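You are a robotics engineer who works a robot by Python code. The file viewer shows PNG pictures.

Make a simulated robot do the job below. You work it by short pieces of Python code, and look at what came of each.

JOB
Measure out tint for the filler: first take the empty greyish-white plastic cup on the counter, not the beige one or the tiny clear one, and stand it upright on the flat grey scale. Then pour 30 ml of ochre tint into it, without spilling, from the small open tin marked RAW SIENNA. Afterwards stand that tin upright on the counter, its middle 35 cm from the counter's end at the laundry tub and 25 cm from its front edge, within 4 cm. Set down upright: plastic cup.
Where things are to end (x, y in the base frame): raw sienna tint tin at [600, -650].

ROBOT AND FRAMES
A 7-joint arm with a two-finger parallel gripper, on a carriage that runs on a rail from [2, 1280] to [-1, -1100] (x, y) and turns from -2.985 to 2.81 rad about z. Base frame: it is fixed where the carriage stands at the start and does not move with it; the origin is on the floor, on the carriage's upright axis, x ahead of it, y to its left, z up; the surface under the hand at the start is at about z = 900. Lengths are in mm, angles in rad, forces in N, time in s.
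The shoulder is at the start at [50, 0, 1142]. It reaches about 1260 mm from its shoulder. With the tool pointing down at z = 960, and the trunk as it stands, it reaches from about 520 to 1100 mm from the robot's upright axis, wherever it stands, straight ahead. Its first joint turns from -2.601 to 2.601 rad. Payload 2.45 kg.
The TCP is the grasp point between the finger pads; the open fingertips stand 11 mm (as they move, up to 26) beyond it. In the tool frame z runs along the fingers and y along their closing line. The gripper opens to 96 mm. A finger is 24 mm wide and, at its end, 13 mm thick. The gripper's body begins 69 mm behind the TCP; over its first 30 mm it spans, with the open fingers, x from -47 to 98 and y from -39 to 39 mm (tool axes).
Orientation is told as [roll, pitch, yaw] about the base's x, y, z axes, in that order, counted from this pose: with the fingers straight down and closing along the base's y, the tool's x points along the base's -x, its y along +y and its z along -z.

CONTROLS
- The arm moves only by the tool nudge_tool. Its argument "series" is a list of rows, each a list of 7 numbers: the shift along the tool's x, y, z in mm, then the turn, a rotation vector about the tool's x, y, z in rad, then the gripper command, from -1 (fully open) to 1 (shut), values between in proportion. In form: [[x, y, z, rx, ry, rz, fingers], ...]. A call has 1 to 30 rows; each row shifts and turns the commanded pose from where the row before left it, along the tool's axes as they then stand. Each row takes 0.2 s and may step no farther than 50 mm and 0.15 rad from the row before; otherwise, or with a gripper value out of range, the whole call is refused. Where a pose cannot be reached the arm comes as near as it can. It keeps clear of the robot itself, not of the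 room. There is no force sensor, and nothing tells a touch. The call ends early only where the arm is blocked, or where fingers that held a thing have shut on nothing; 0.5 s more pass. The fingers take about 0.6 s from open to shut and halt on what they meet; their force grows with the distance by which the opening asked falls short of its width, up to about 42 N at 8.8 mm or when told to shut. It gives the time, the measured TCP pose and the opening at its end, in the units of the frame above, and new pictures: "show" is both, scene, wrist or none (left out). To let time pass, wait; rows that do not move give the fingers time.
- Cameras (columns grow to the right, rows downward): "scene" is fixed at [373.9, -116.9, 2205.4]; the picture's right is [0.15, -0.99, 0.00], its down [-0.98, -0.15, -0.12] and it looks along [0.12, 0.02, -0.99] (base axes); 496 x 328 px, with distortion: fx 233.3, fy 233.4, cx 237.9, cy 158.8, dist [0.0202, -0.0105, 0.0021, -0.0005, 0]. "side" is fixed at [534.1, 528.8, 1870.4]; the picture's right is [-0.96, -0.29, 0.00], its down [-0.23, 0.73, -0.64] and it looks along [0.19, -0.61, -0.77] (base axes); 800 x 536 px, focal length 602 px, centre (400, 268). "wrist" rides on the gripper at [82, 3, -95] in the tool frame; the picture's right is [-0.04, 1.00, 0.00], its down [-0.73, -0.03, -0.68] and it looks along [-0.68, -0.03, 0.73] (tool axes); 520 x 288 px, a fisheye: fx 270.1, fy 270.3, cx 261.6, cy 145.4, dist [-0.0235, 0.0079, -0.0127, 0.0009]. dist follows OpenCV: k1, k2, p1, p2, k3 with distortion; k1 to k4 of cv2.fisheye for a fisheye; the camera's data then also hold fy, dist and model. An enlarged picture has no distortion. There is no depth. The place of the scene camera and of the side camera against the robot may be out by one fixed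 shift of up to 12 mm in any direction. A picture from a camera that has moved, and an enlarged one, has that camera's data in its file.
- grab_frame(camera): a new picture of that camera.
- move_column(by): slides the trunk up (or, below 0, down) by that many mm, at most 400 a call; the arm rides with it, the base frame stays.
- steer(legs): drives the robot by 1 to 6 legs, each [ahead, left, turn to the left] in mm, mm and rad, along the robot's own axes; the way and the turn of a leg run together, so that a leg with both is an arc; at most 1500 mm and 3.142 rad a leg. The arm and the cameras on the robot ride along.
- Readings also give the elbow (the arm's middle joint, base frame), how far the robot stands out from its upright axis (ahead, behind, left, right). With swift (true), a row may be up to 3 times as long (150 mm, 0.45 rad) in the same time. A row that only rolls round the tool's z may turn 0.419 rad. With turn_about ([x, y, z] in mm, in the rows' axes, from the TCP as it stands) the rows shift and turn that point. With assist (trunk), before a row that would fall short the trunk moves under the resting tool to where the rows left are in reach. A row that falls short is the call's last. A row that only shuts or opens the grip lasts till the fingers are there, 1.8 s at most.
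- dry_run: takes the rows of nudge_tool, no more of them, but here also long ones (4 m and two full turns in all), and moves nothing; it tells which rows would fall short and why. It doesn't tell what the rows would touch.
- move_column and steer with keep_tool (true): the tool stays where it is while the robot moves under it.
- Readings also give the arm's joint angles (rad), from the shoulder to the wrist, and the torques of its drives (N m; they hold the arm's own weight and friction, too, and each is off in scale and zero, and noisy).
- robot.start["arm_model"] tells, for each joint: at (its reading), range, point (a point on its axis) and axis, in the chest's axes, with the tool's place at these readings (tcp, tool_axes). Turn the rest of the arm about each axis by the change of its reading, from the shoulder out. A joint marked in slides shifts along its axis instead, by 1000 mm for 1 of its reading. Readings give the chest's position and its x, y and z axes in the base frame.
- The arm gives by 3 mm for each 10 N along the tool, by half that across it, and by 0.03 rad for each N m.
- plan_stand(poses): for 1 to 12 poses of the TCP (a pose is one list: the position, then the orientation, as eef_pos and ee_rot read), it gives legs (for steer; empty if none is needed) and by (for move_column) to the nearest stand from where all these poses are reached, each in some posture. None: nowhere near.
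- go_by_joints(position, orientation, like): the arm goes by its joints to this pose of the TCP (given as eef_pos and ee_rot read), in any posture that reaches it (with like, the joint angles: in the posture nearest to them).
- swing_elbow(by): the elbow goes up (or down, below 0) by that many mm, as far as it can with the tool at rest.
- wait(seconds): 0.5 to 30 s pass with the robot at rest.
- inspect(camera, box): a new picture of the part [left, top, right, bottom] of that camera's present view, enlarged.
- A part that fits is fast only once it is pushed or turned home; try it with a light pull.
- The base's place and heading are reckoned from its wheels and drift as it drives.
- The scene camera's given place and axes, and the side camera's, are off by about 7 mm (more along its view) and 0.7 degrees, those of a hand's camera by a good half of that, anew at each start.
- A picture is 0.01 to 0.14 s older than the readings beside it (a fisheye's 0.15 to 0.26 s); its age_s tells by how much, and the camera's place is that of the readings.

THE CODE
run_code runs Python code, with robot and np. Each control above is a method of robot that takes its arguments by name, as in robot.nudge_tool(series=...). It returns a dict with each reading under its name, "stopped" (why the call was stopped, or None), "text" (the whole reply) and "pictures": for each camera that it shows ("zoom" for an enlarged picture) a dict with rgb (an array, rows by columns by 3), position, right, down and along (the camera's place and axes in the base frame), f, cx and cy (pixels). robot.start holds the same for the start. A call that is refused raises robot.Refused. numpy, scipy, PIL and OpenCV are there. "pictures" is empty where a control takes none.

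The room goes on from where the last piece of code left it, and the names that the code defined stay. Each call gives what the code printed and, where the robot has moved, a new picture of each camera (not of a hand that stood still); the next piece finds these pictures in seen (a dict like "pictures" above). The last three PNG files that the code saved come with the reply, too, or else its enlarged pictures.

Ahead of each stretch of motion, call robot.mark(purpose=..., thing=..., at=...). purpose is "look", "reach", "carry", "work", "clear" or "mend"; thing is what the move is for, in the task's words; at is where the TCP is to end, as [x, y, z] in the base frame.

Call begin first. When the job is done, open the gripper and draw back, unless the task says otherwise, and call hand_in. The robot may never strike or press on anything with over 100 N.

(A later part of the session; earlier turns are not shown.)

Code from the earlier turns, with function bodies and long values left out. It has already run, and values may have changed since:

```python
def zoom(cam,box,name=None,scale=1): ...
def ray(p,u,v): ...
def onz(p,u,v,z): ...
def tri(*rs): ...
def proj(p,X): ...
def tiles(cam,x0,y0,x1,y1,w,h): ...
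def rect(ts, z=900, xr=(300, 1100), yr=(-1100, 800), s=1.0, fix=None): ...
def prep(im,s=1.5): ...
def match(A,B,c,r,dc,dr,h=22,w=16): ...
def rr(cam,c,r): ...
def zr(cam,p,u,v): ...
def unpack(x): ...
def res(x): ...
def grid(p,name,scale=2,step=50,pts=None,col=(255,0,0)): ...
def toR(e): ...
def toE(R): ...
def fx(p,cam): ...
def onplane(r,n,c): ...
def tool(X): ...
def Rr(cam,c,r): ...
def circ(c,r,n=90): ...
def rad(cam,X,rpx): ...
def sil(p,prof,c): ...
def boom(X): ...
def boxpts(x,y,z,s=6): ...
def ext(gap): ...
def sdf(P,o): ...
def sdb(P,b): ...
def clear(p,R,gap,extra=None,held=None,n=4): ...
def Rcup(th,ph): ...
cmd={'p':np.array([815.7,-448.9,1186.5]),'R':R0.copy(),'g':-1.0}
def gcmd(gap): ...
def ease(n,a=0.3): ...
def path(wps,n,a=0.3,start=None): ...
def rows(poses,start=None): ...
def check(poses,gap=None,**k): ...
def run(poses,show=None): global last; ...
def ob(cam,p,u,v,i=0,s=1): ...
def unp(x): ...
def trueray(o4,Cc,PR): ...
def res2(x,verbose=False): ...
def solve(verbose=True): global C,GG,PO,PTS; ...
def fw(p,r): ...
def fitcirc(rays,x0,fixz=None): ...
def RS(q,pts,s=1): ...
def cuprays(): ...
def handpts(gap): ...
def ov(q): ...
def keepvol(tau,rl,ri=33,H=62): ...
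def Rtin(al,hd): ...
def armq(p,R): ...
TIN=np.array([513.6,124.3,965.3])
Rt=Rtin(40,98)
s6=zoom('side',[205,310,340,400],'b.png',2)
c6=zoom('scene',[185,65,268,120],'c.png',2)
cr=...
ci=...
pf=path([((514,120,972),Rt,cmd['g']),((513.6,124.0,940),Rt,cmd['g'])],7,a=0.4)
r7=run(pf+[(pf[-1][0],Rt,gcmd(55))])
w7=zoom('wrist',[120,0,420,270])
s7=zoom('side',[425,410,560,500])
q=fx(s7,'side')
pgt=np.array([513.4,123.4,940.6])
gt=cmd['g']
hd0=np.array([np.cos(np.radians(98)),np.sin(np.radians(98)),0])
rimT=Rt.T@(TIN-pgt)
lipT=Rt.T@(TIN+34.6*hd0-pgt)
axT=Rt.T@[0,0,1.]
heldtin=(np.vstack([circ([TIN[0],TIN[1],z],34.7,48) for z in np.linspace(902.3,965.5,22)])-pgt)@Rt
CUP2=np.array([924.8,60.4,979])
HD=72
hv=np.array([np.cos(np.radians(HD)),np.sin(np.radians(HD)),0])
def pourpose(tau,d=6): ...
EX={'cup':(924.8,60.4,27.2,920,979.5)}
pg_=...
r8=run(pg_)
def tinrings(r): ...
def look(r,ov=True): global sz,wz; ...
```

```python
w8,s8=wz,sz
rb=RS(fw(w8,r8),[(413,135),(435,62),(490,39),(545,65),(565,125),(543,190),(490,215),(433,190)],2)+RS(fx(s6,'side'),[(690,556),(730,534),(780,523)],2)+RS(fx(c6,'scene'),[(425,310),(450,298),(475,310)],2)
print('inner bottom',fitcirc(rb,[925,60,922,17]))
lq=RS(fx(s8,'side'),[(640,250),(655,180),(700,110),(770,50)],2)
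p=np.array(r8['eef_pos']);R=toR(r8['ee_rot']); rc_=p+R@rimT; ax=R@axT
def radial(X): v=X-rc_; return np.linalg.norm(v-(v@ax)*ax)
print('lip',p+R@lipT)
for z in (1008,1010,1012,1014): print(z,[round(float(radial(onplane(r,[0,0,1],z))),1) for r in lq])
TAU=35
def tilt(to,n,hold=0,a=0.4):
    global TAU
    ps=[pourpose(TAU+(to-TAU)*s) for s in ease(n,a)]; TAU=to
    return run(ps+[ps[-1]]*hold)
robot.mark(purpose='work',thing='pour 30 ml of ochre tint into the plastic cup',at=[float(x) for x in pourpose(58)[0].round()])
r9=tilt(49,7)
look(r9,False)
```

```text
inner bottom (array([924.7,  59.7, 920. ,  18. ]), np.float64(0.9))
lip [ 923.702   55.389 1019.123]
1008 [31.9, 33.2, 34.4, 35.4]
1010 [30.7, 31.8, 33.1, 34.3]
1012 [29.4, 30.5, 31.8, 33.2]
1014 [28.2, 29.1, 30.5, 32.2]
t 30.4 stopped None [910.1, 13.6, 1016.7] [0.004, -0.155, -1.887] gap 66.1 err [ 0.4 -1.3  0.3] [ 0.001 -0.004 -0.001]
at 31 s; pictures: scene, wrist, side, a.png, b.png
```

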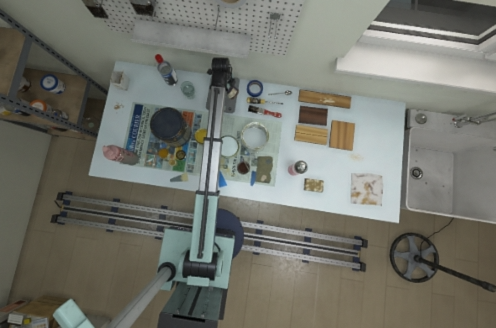

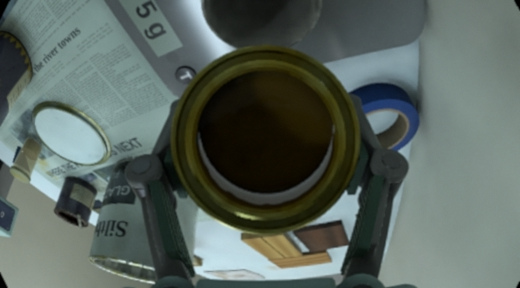

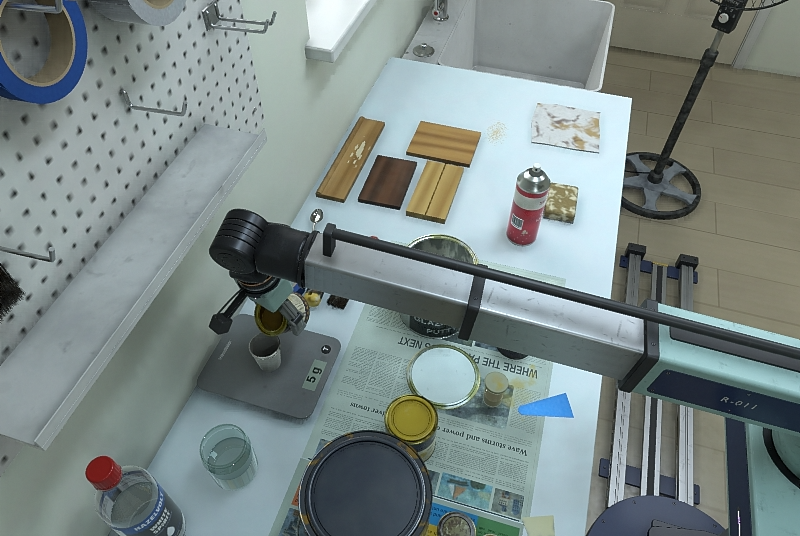

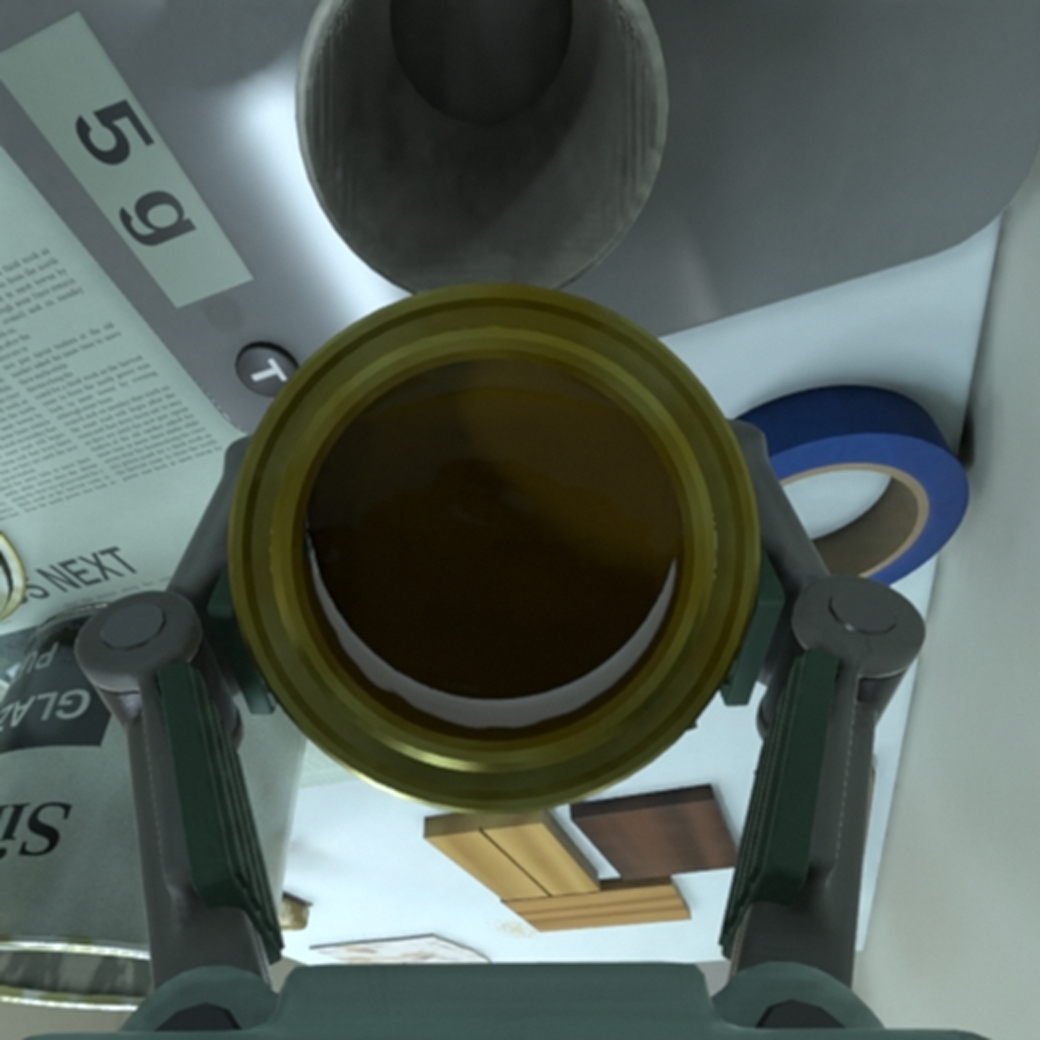

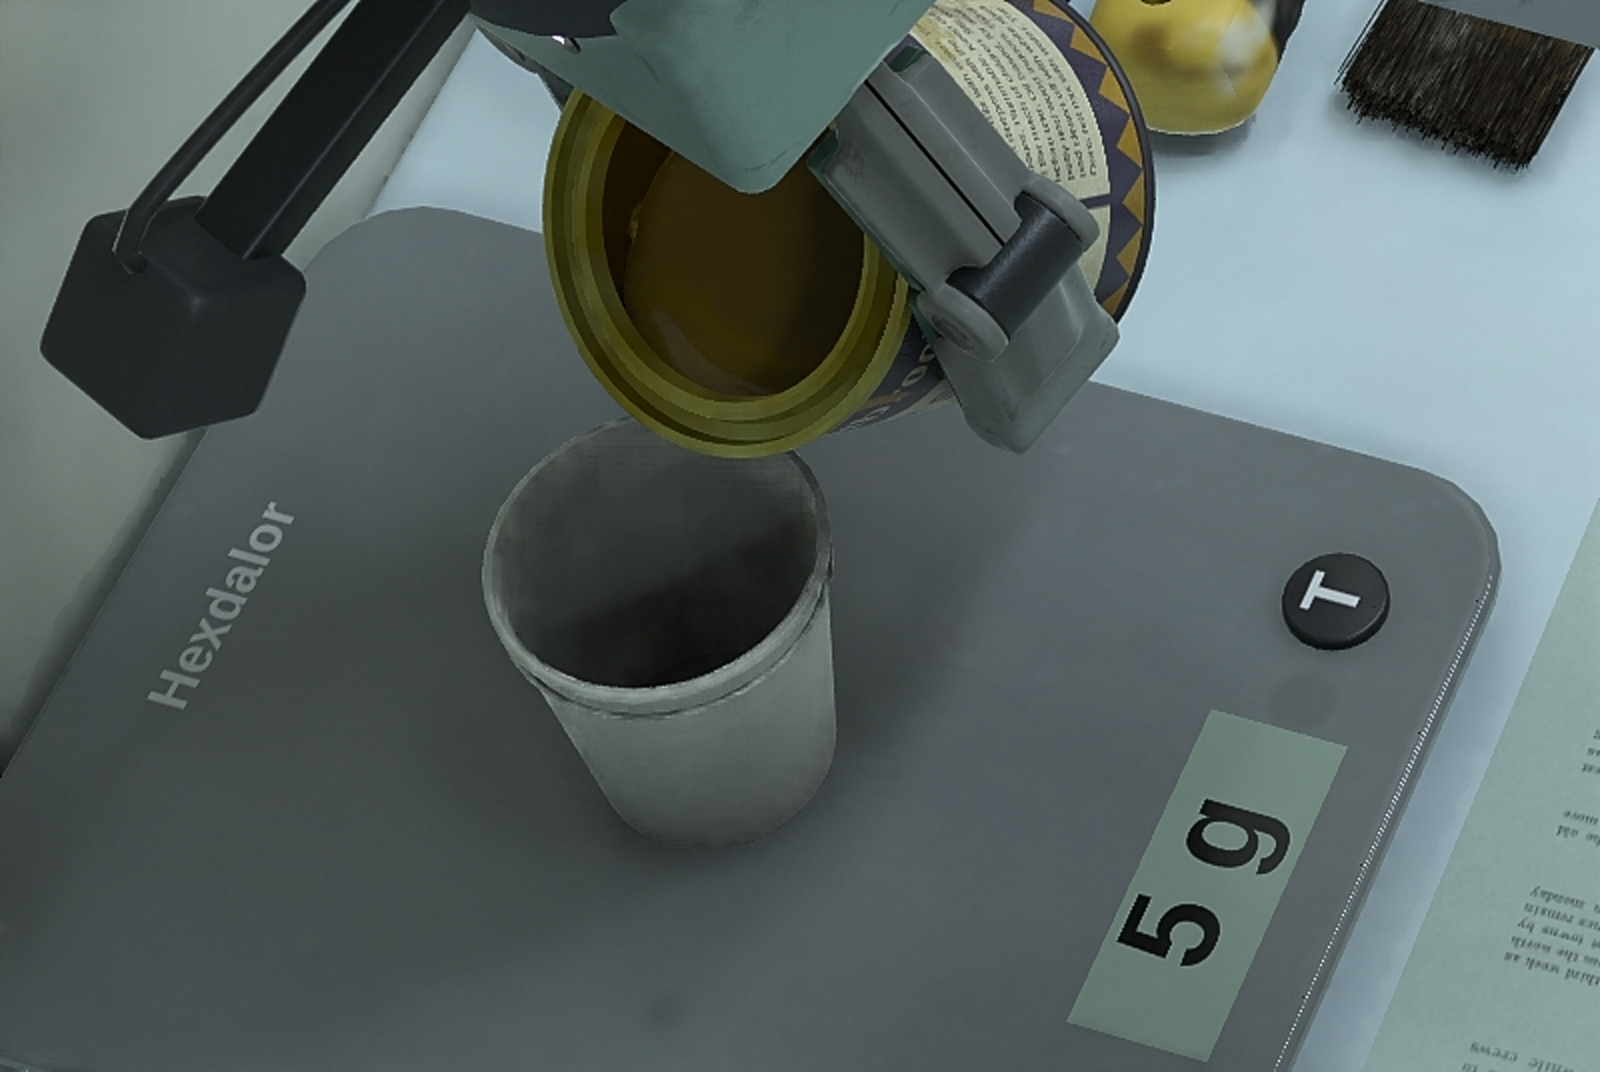

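```python
r10=tilt(55,6)
look(r10,False)
```

```text
t 34.3 stopped None [910.5, 15.7, 1015.1] [0.0, -0.259, -1.887] gap 66.1 err [ 0.4 -0.5 -1.4] [ 0.003 -0.001 -0.002]
at 35 s; pictures: scene, wrist, side, a.png, b.png
```

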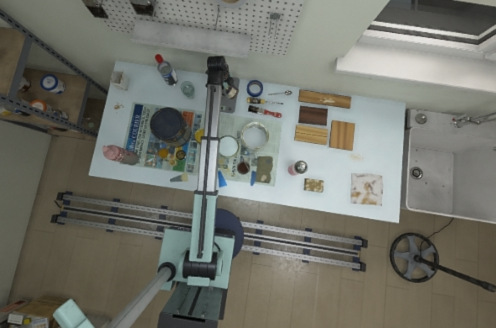

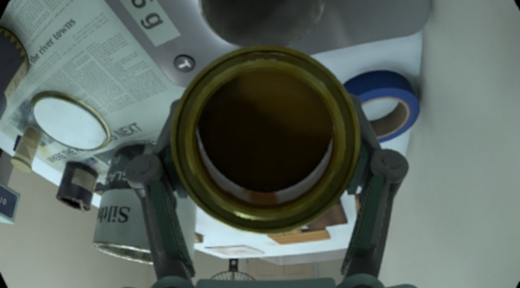

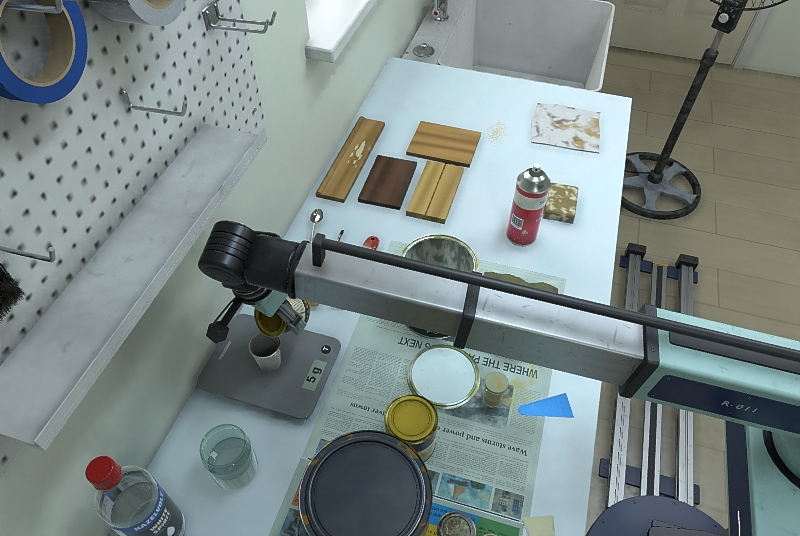

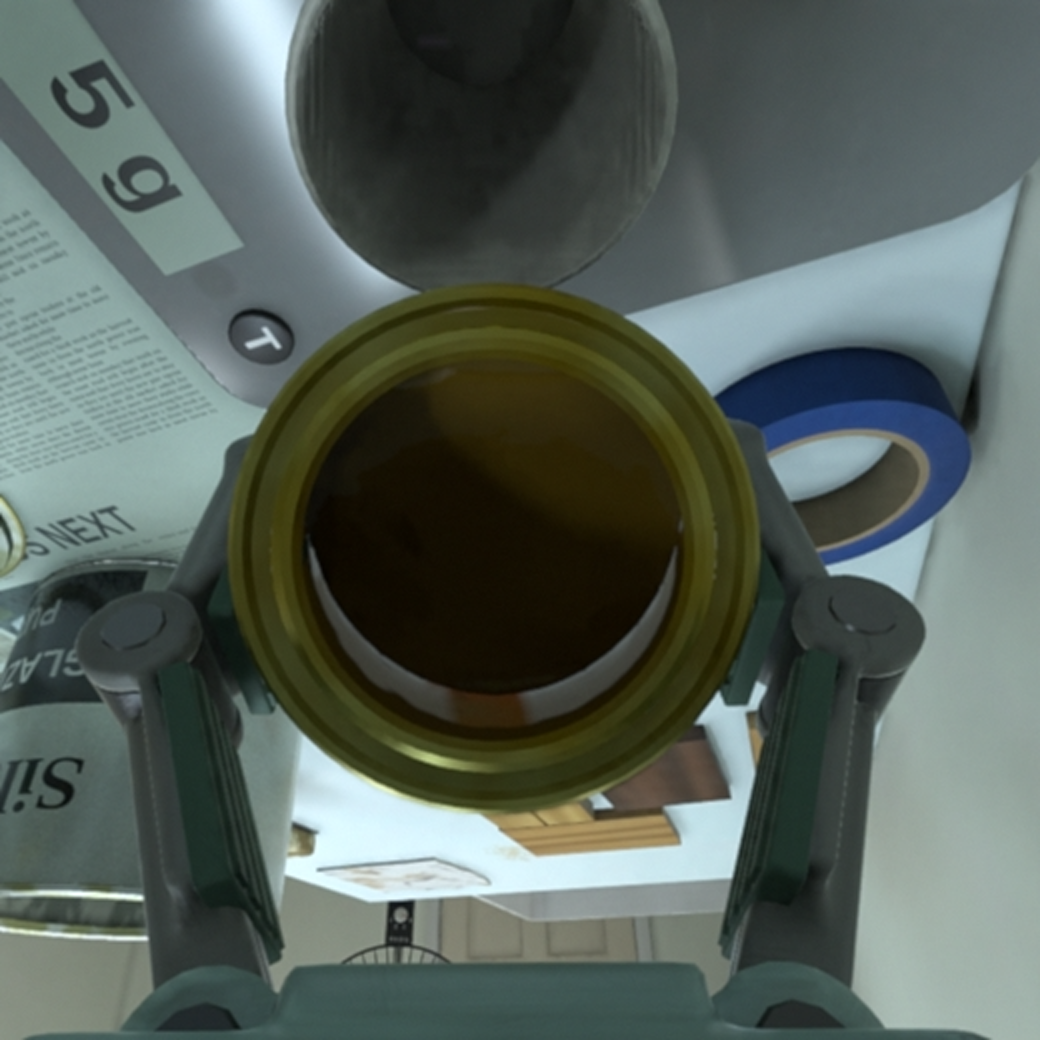

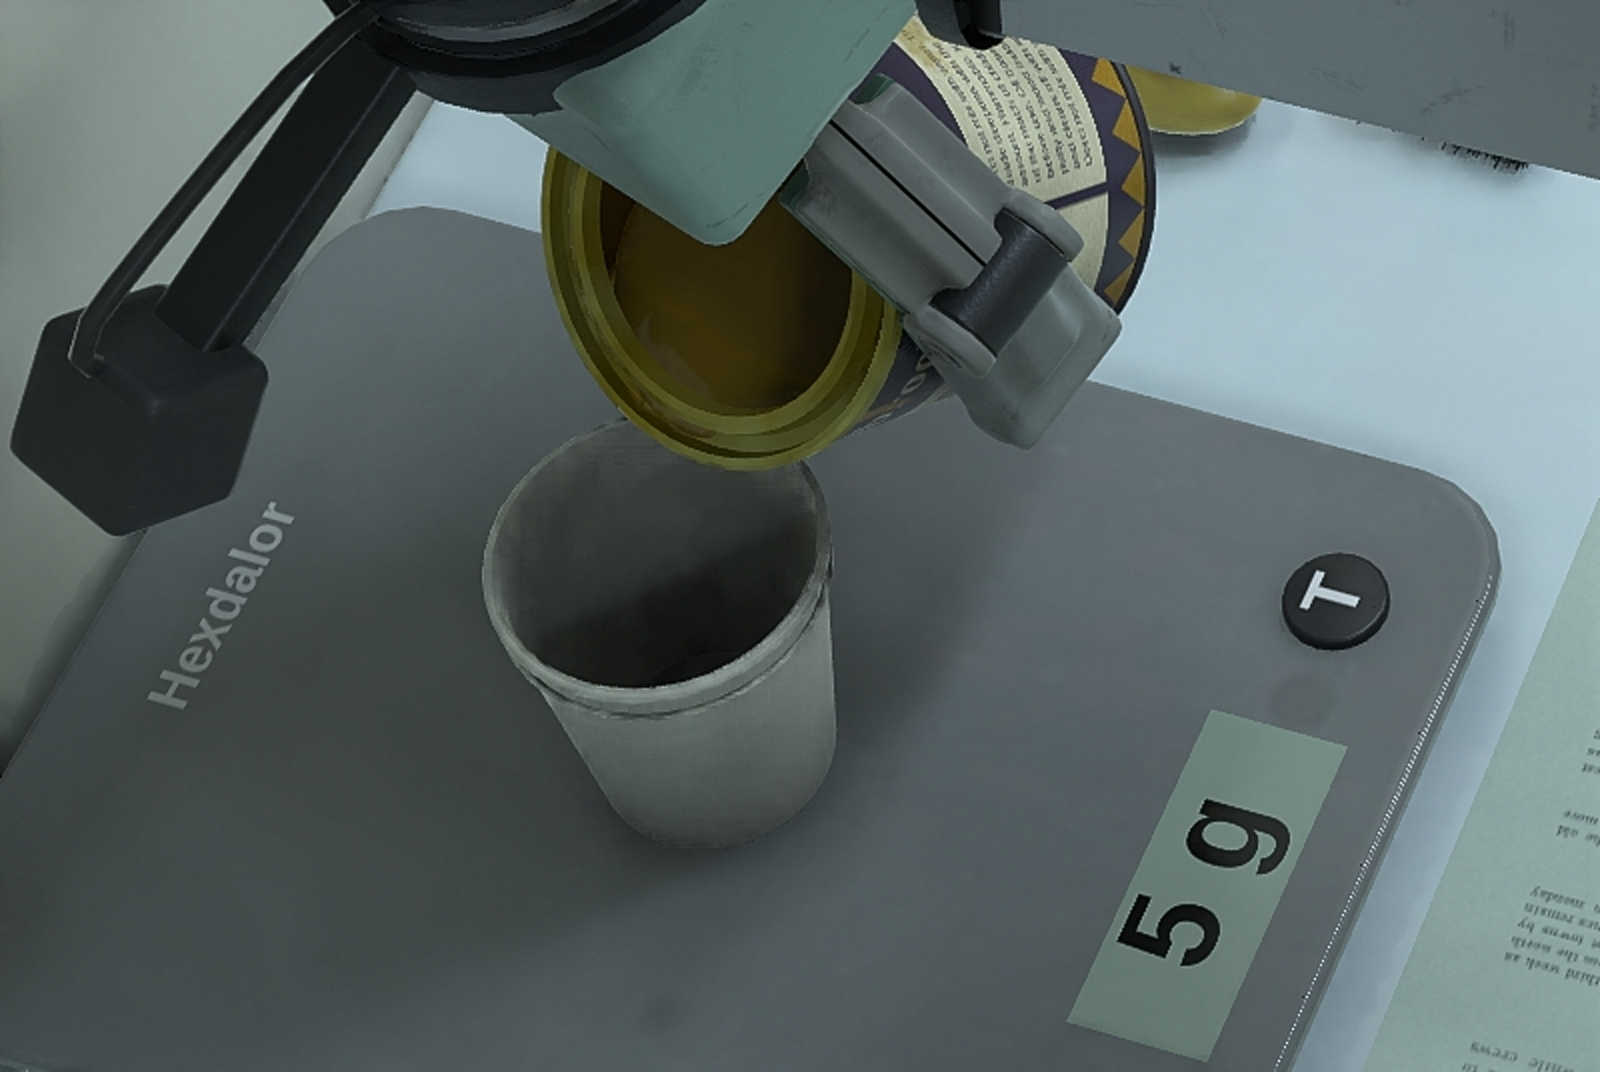

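```python
def pourpose(tau):
    d=np.interp(tau,[55,60],[6,3.5]); R=Rtin(40-tau,HD); t=np.radians(max(tau,35))
    lip=CUP2-d*hv+[0,0,(27-d)/np.tan(t)+6.5/np.sin(t)]
    return (lip-R@lipT,R,gt)
r11=tilt(60,5)
look(r11,False)
```

```text
t 38.2 stopped None [911.4, 19.8, 1020.2] [0.002, -0.346, -1.888] gap 66.1 err [ 0.1 -0.2  1.8] [ 0.002 -0.003 -0.002]
at 39 s; pictures: scene, wrist, side, a.png, b.png
```

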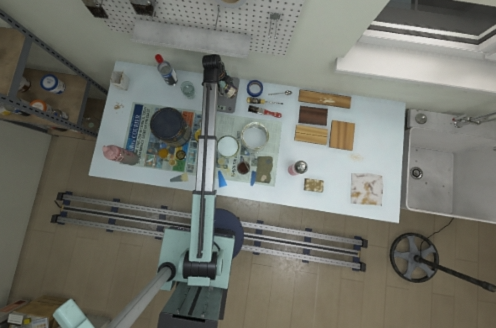

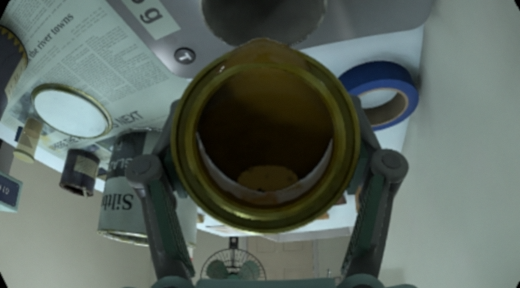

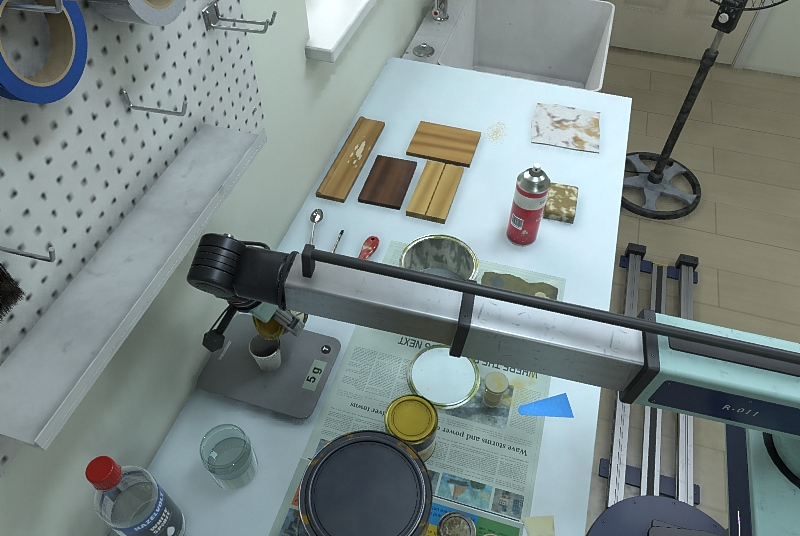

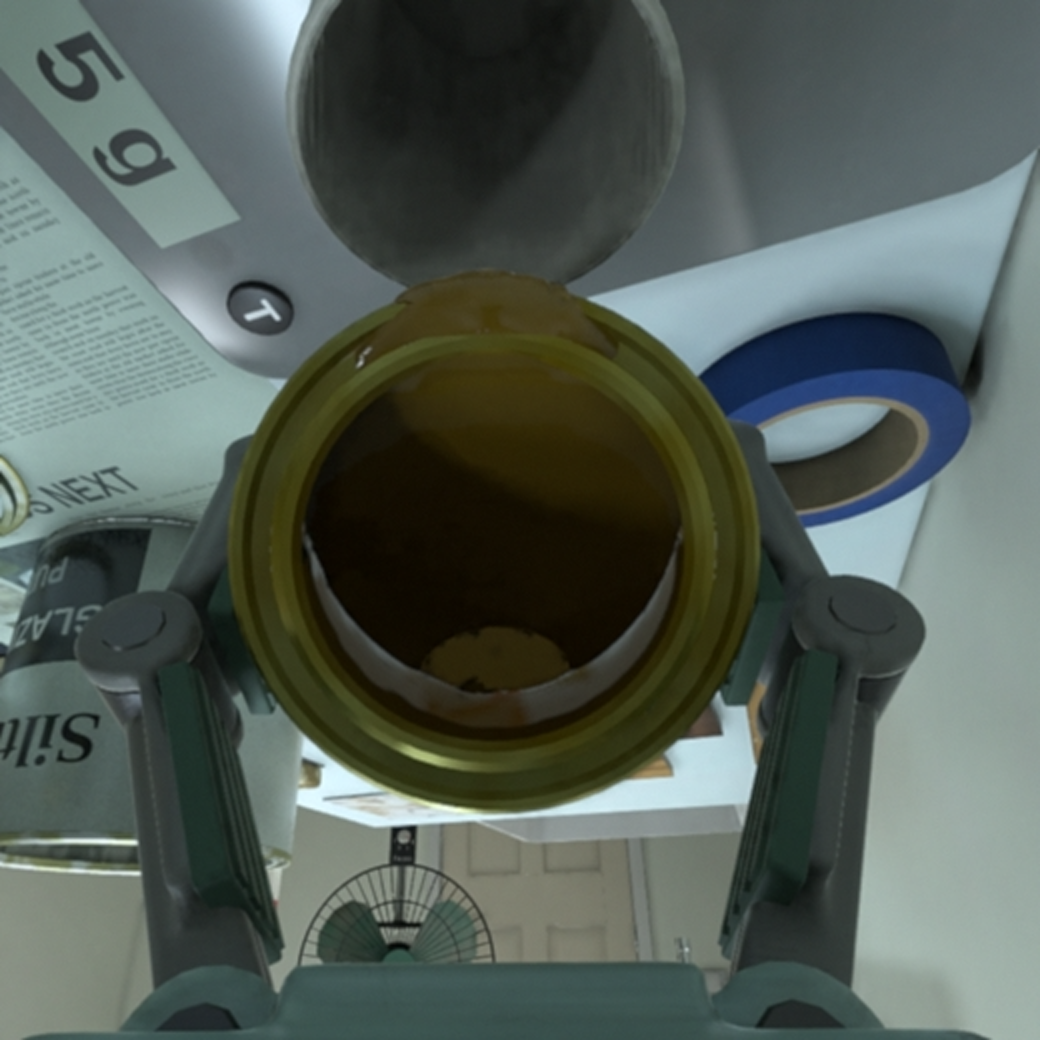

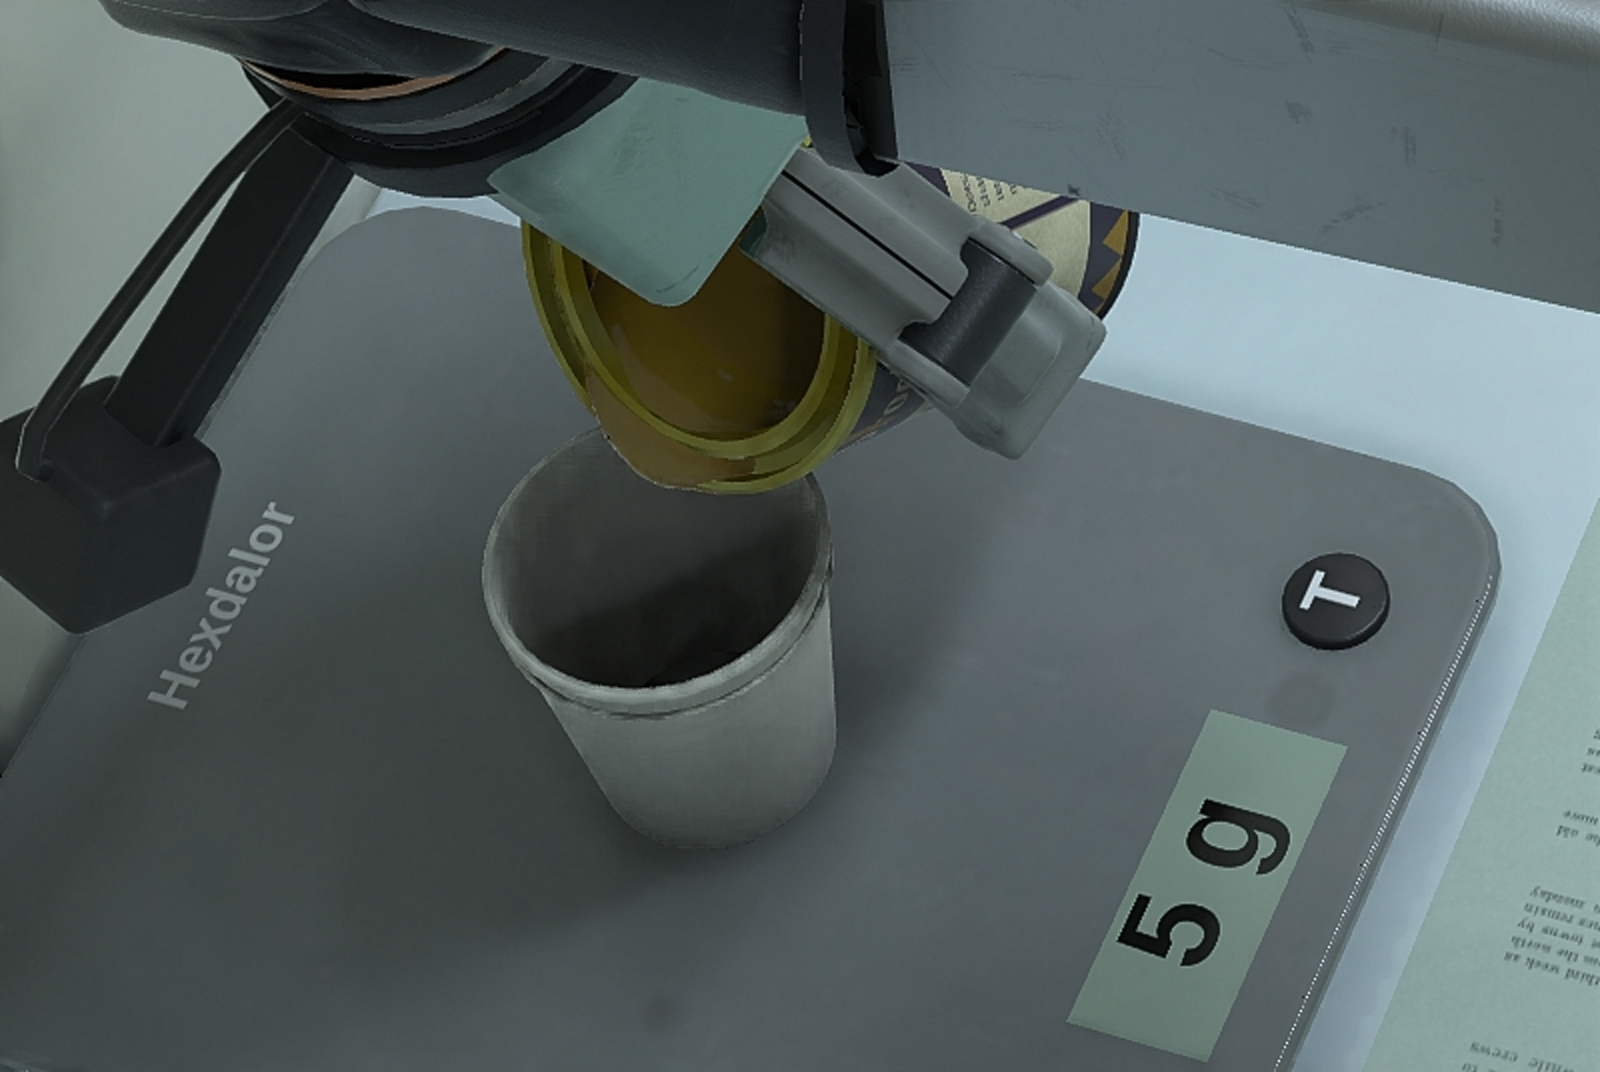

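```python
for t in (70,75,80,85):
    p,R,_=pourpose(t); print(t,p.round(1),armq(p,R),clear(p,R,66,extra=EX,held=heldtin))
r12=tilt(63,4)
look(r12,False)
```

```text
70 [ 912.5   23.6 1019.3] {'L': 907, 'W': array([ 946.,  127., 1207.]), 'j5': -0.49, 'j6': 1.86, 'j7': 1.94} [(5.9, 'held', 'cup'), (12.4, 'wrist', 'peg'), (22.4, 'boom', 'peg'), (28.8, 'finger+', 'cup')]
75 [ 913.2   25.8 1019.9] {'L': 915, 'W': array([ 952.,  144., 1197.]), 'j5': -0.57, 'j6': 1.89, 'j7': 1.93} [(5.9, 'held', 'cup'), (10.3, 'wrist', 'peg'), (20.3, 'boom', 'peg'), (28.4, 'wrist', 'wall')]
80 [ 914.    28.2 1020.4] {'L': 922, 'W': array([ 957.,  161., 1186.]), 'j5': -0.65, 'j6': 1.92, 'j7': 1.93} [(6.0, 'held', 'cup'), (10.9, 'wrist', 'peg'), (20.9, 'boom', 'peg'), (23.0, 'wrist', 'wall')]
85 [ 914.9   30.8 1020.8] {'L': 930, 'W': array([ 962.,  176., 1174.]), 'j5': -0.73, 'j6': 1.95, 'j7': 1.92} [(5.9, 'held', 'cup'), (14.8, 'wrist', 'peg'), (17.8, 'wrist', 'wall'), (24.8, 'boom', 'peg')]
t 41.9 stopped None [911.9, 19.6, 1019.7] [0.004, -0.402, -1.887] gap 66.1 err [ 0.3 -1.3  1. ] [-0.002 -0.003 -0.   ]
at 42 s; pictures: scene, wrist, side, a.png, b.png
```

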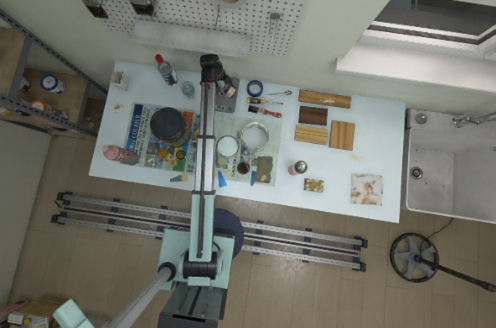

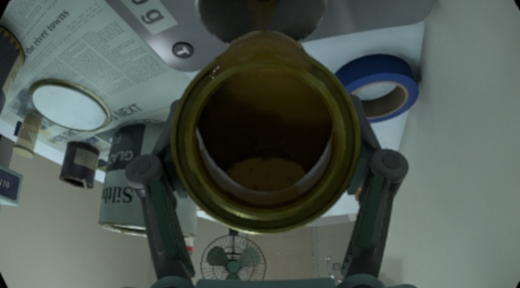

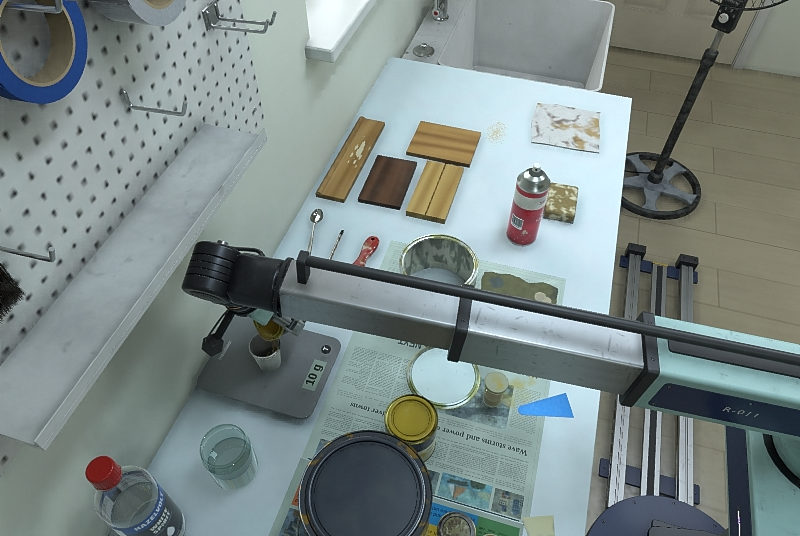

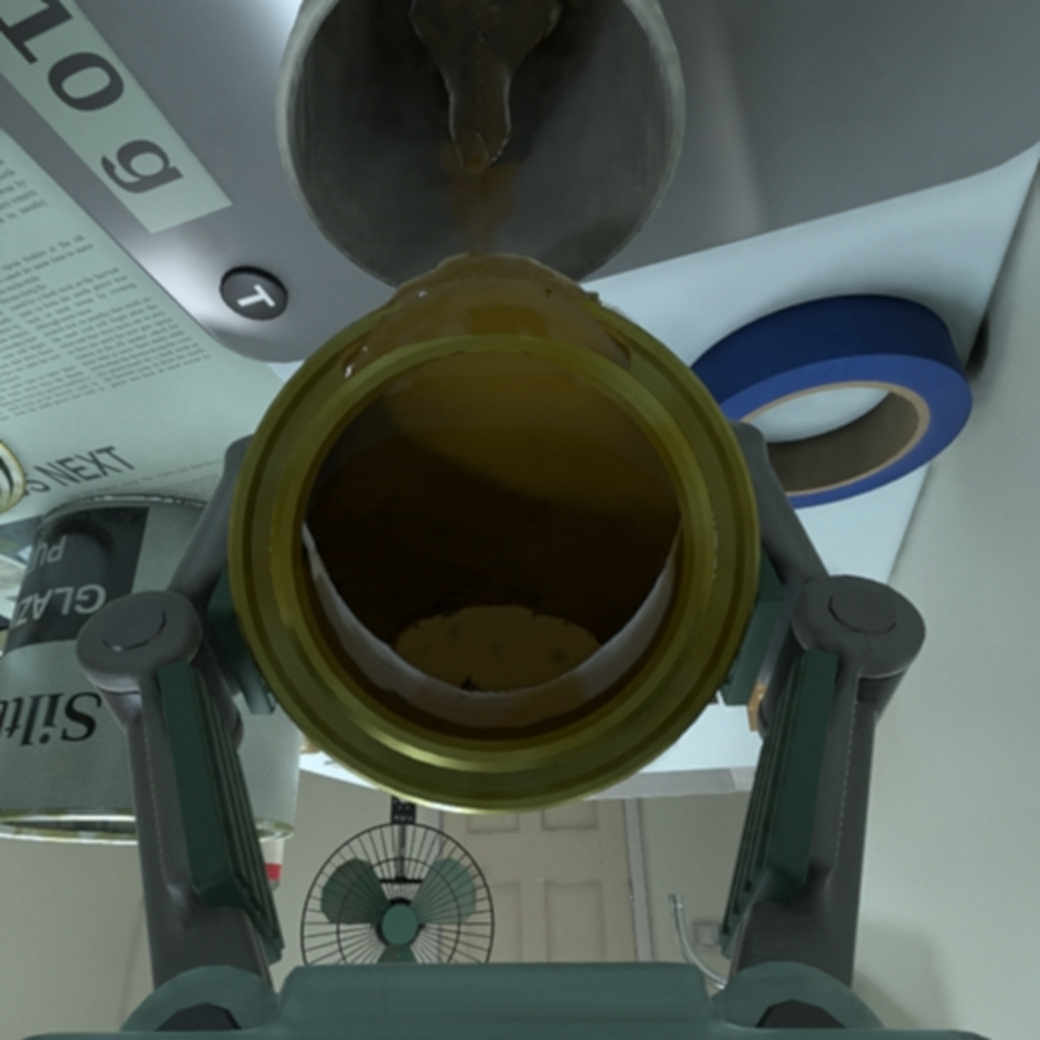

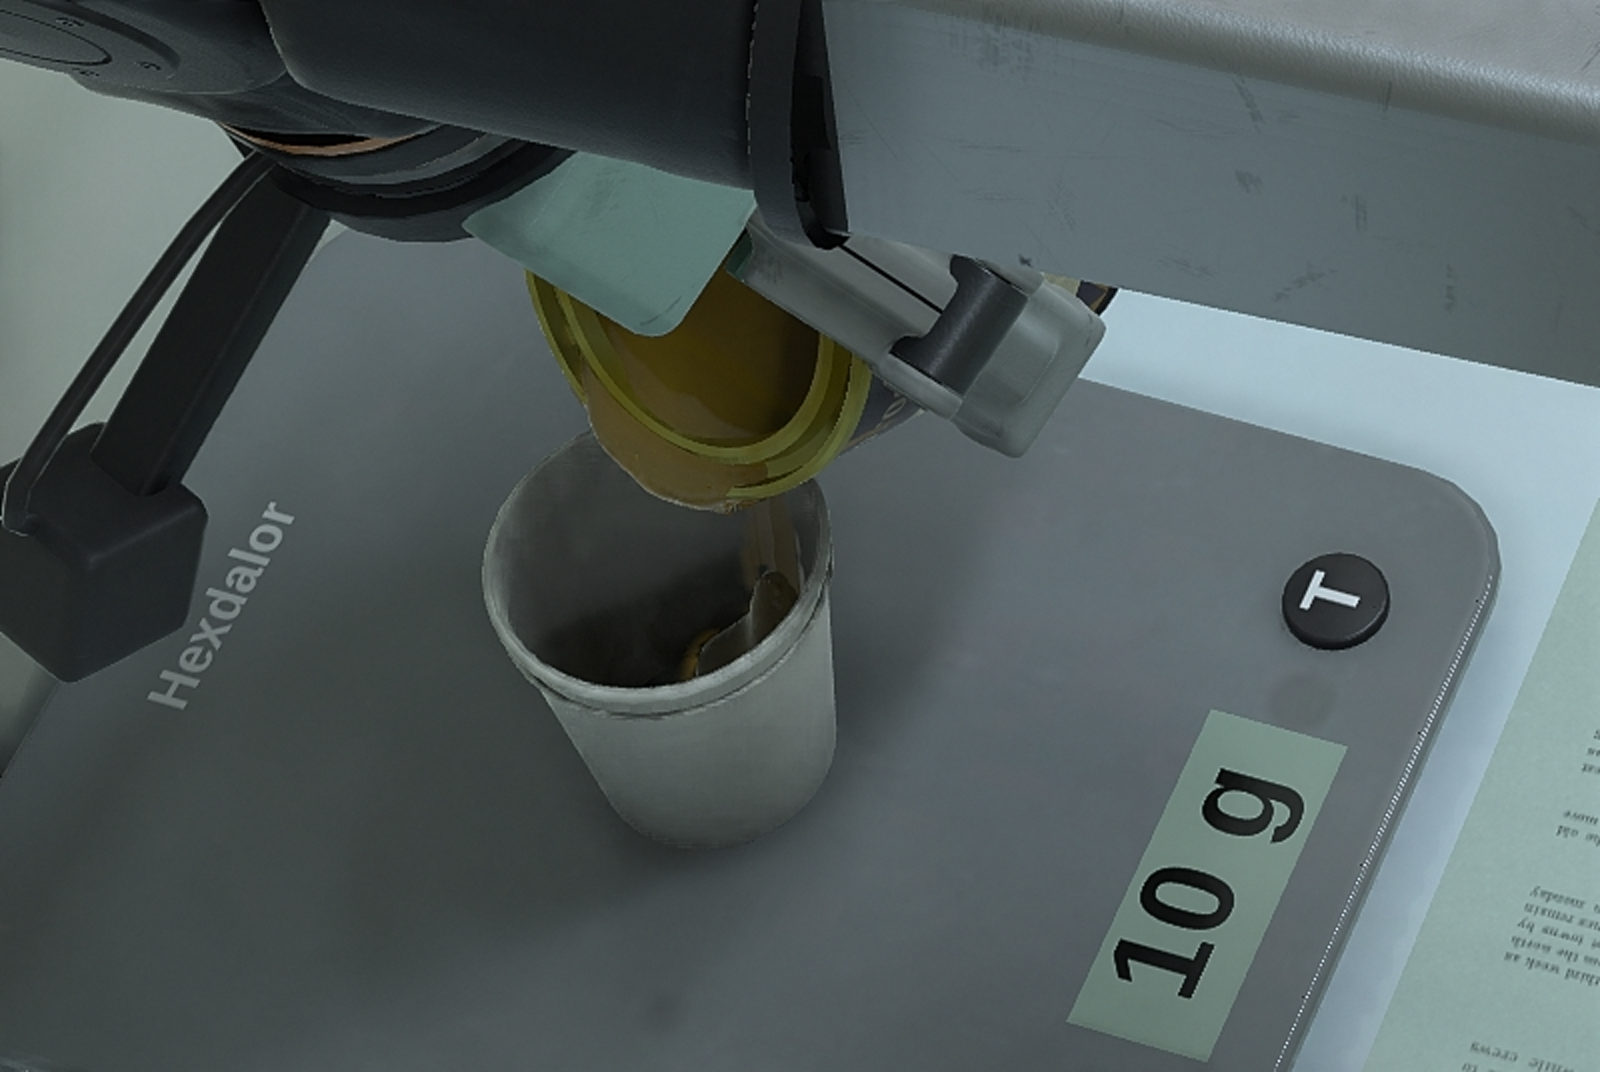

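```python
def pourpose(tau,d=-7):
    R=Rtin(40-tau,HD); t=np.radians(max(tau,35))
    lip=CUP2-d*hv+[0,0,(27-d)/np.tan(t)+5.5/np.sin(t)]
    return (lip-R@lipT,R,gt)
r13=run([pourpose(63.2,1.5),pourpose(63.6,-2.5),pourpose(64.3,-6),pourpose(65.3,-7),pourpose(66,-7)]); TAU=66
look(r13,False)
```

```text
t 45.3 stopped None [915.4, 31.7, 1022.0] [-0.001, -0.45, -1.884] gap 66.1 err [ 0.2 -0.3 -0.5] [ 0.004 -0.     0.001]
at 46 s; pictures: scene, wrist, side, a.png, b.png
```

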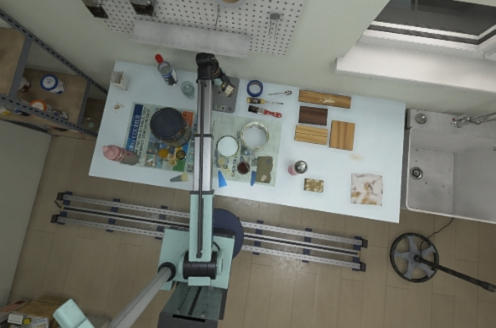

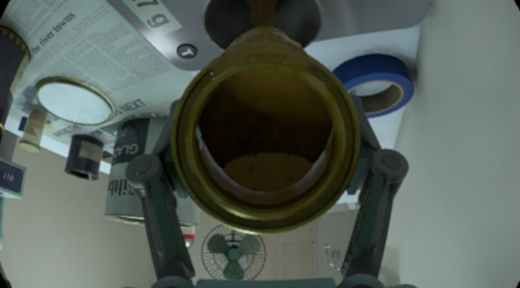

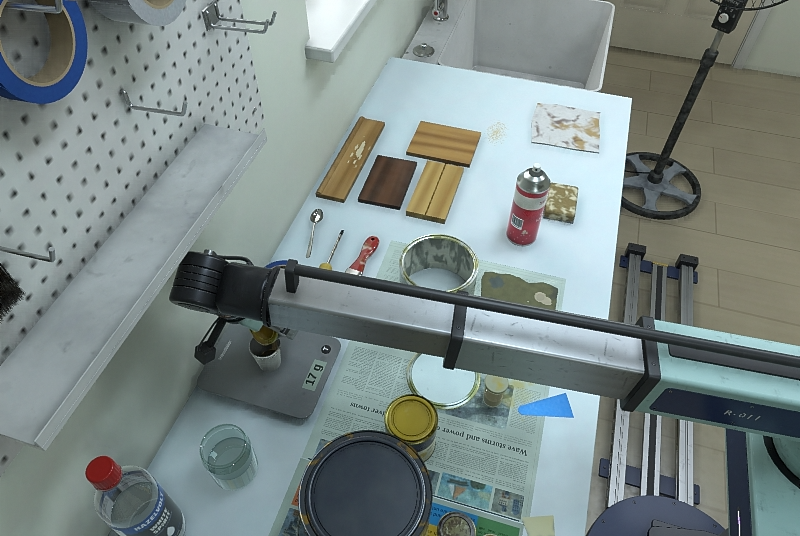

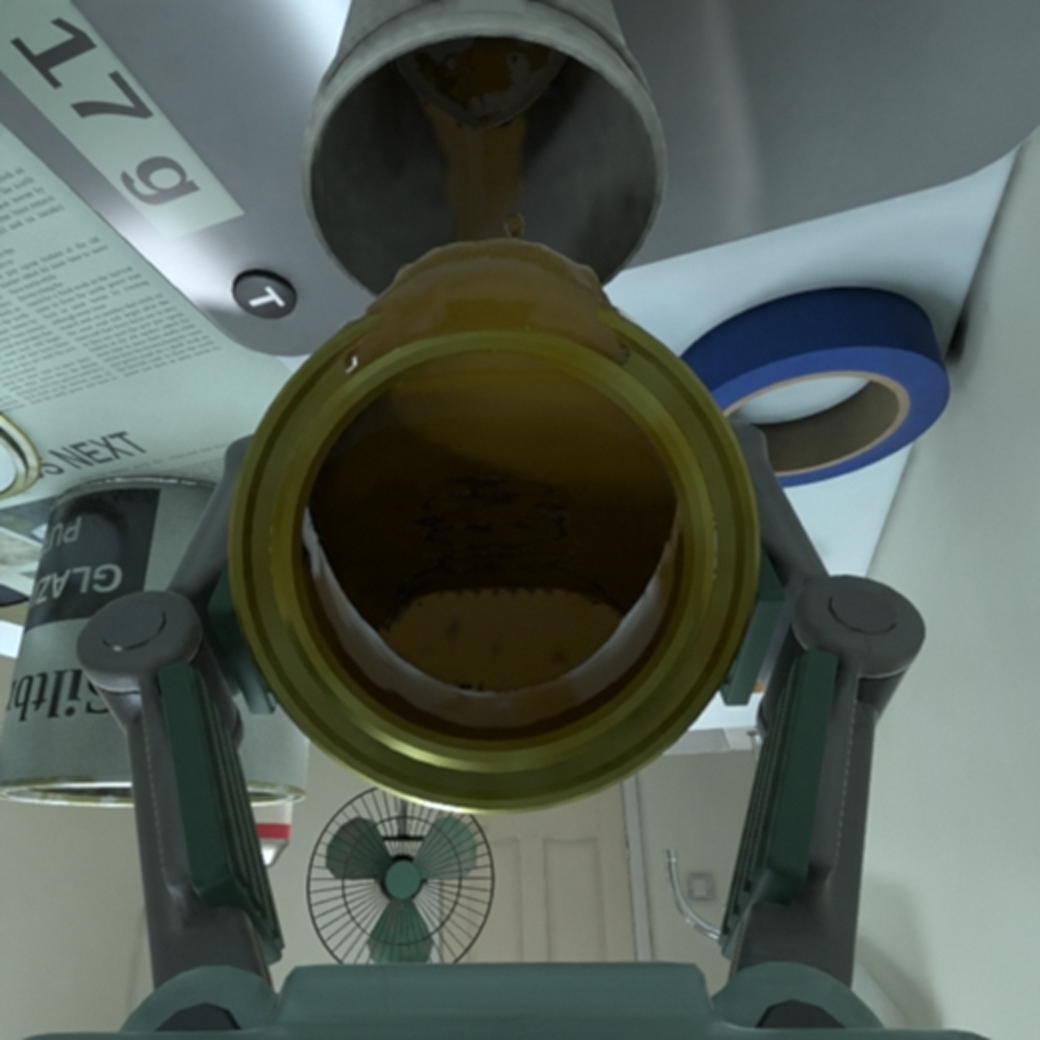

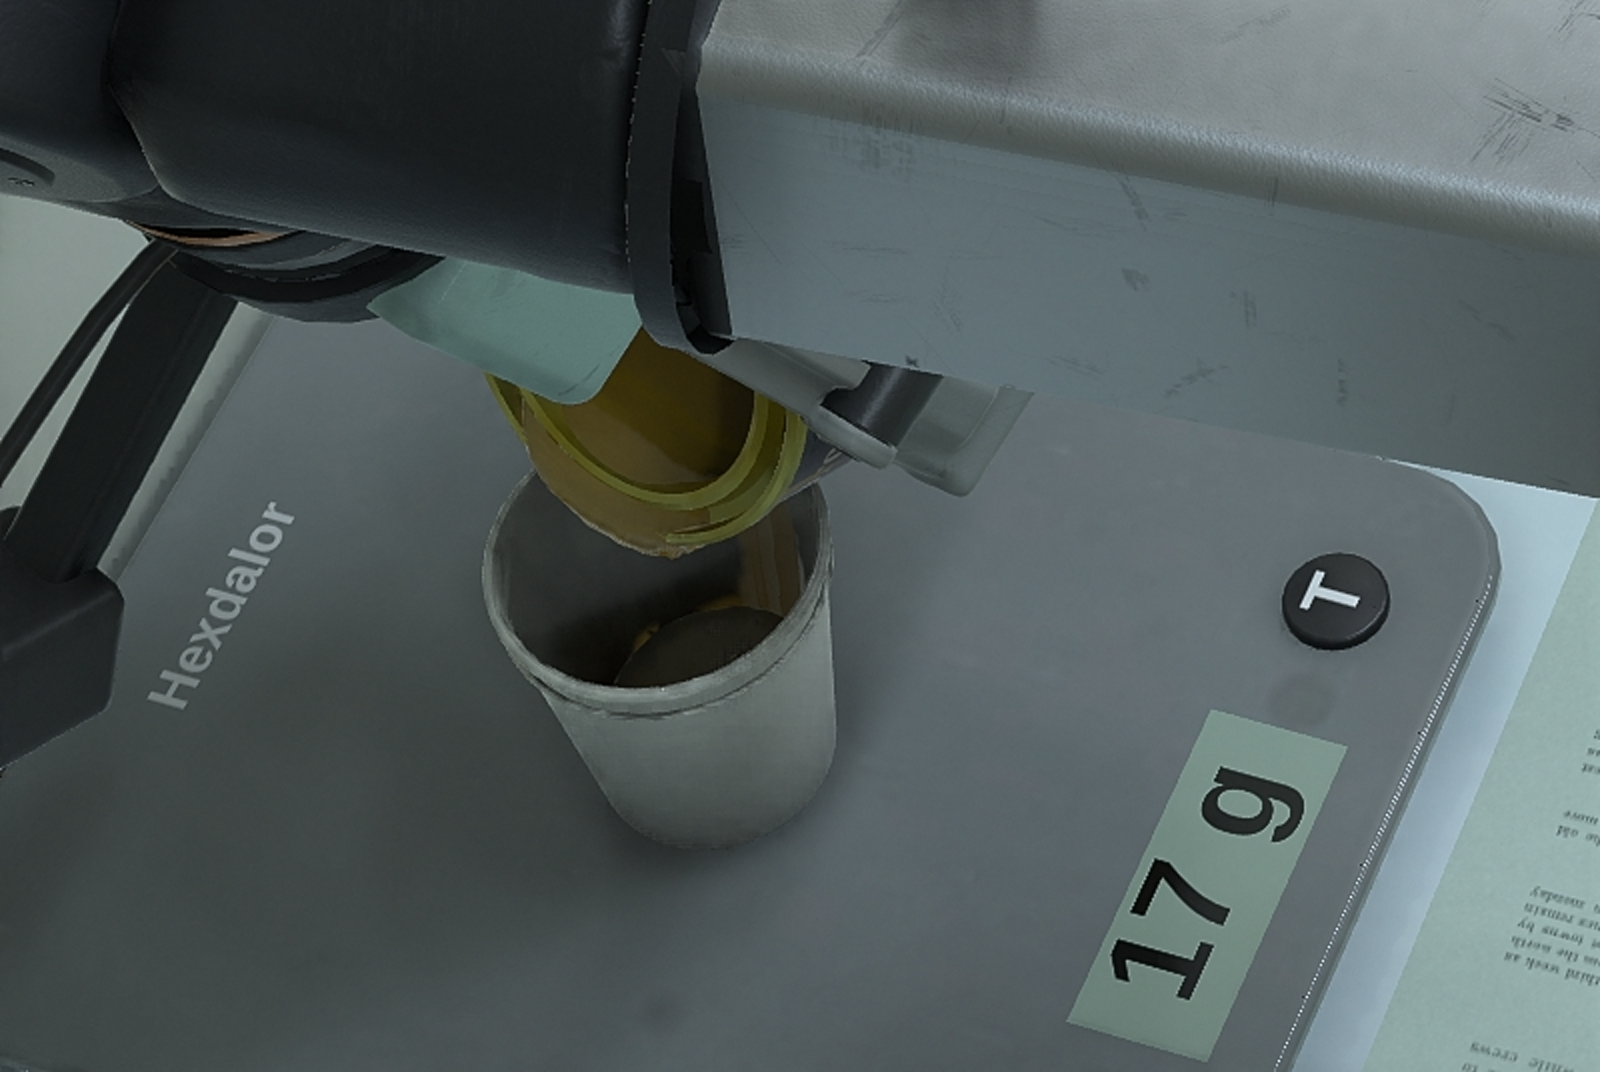

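```python
def rin(z): return 18+(z-920.5)*7/58.5
def vol(z): r=rin(z); return np.pi*(z-920.5)*(18**2+18*r+r*r)/3/1000
def level(rays):
    zs=np.arange(921,975,0.1); out=[]
    for r in rays:
        e=np.array([np.hypot(*(onplane(r,[0,0,1],z)[:2]-CUP2[:2]))-rin(z) for z in zs]); k=np.where(e<0)[0]
        out.append(zs[k[0]] if len(k) else np.nan)
    out=np.array(out); return out.round(1),round(float(vol(np.nanmean(out))),1)
print(level(RS(fx(sz,'side'),[(618,682),(650,636),(700,612),(745,605),(782,615)],2)))
r14=tilt(70,5)
look(r14,False)
c14=zoom('scene',[185,65,268,120],'c.png',2)
```

```text
(array([926.1, 929.7, 931. , 932.8, 933.7]), 11.1)
t 49.1 stopped None [915.6, 31.6, 1022.1] [0.001, -0.522, -1.887] gap 66.1 err [-0.1 -1.9 -0. ] [ 0.001 -0.001 -0.002]
at 50 s; pictures: scene, wrist, side, a.png, b.png, c.png
```

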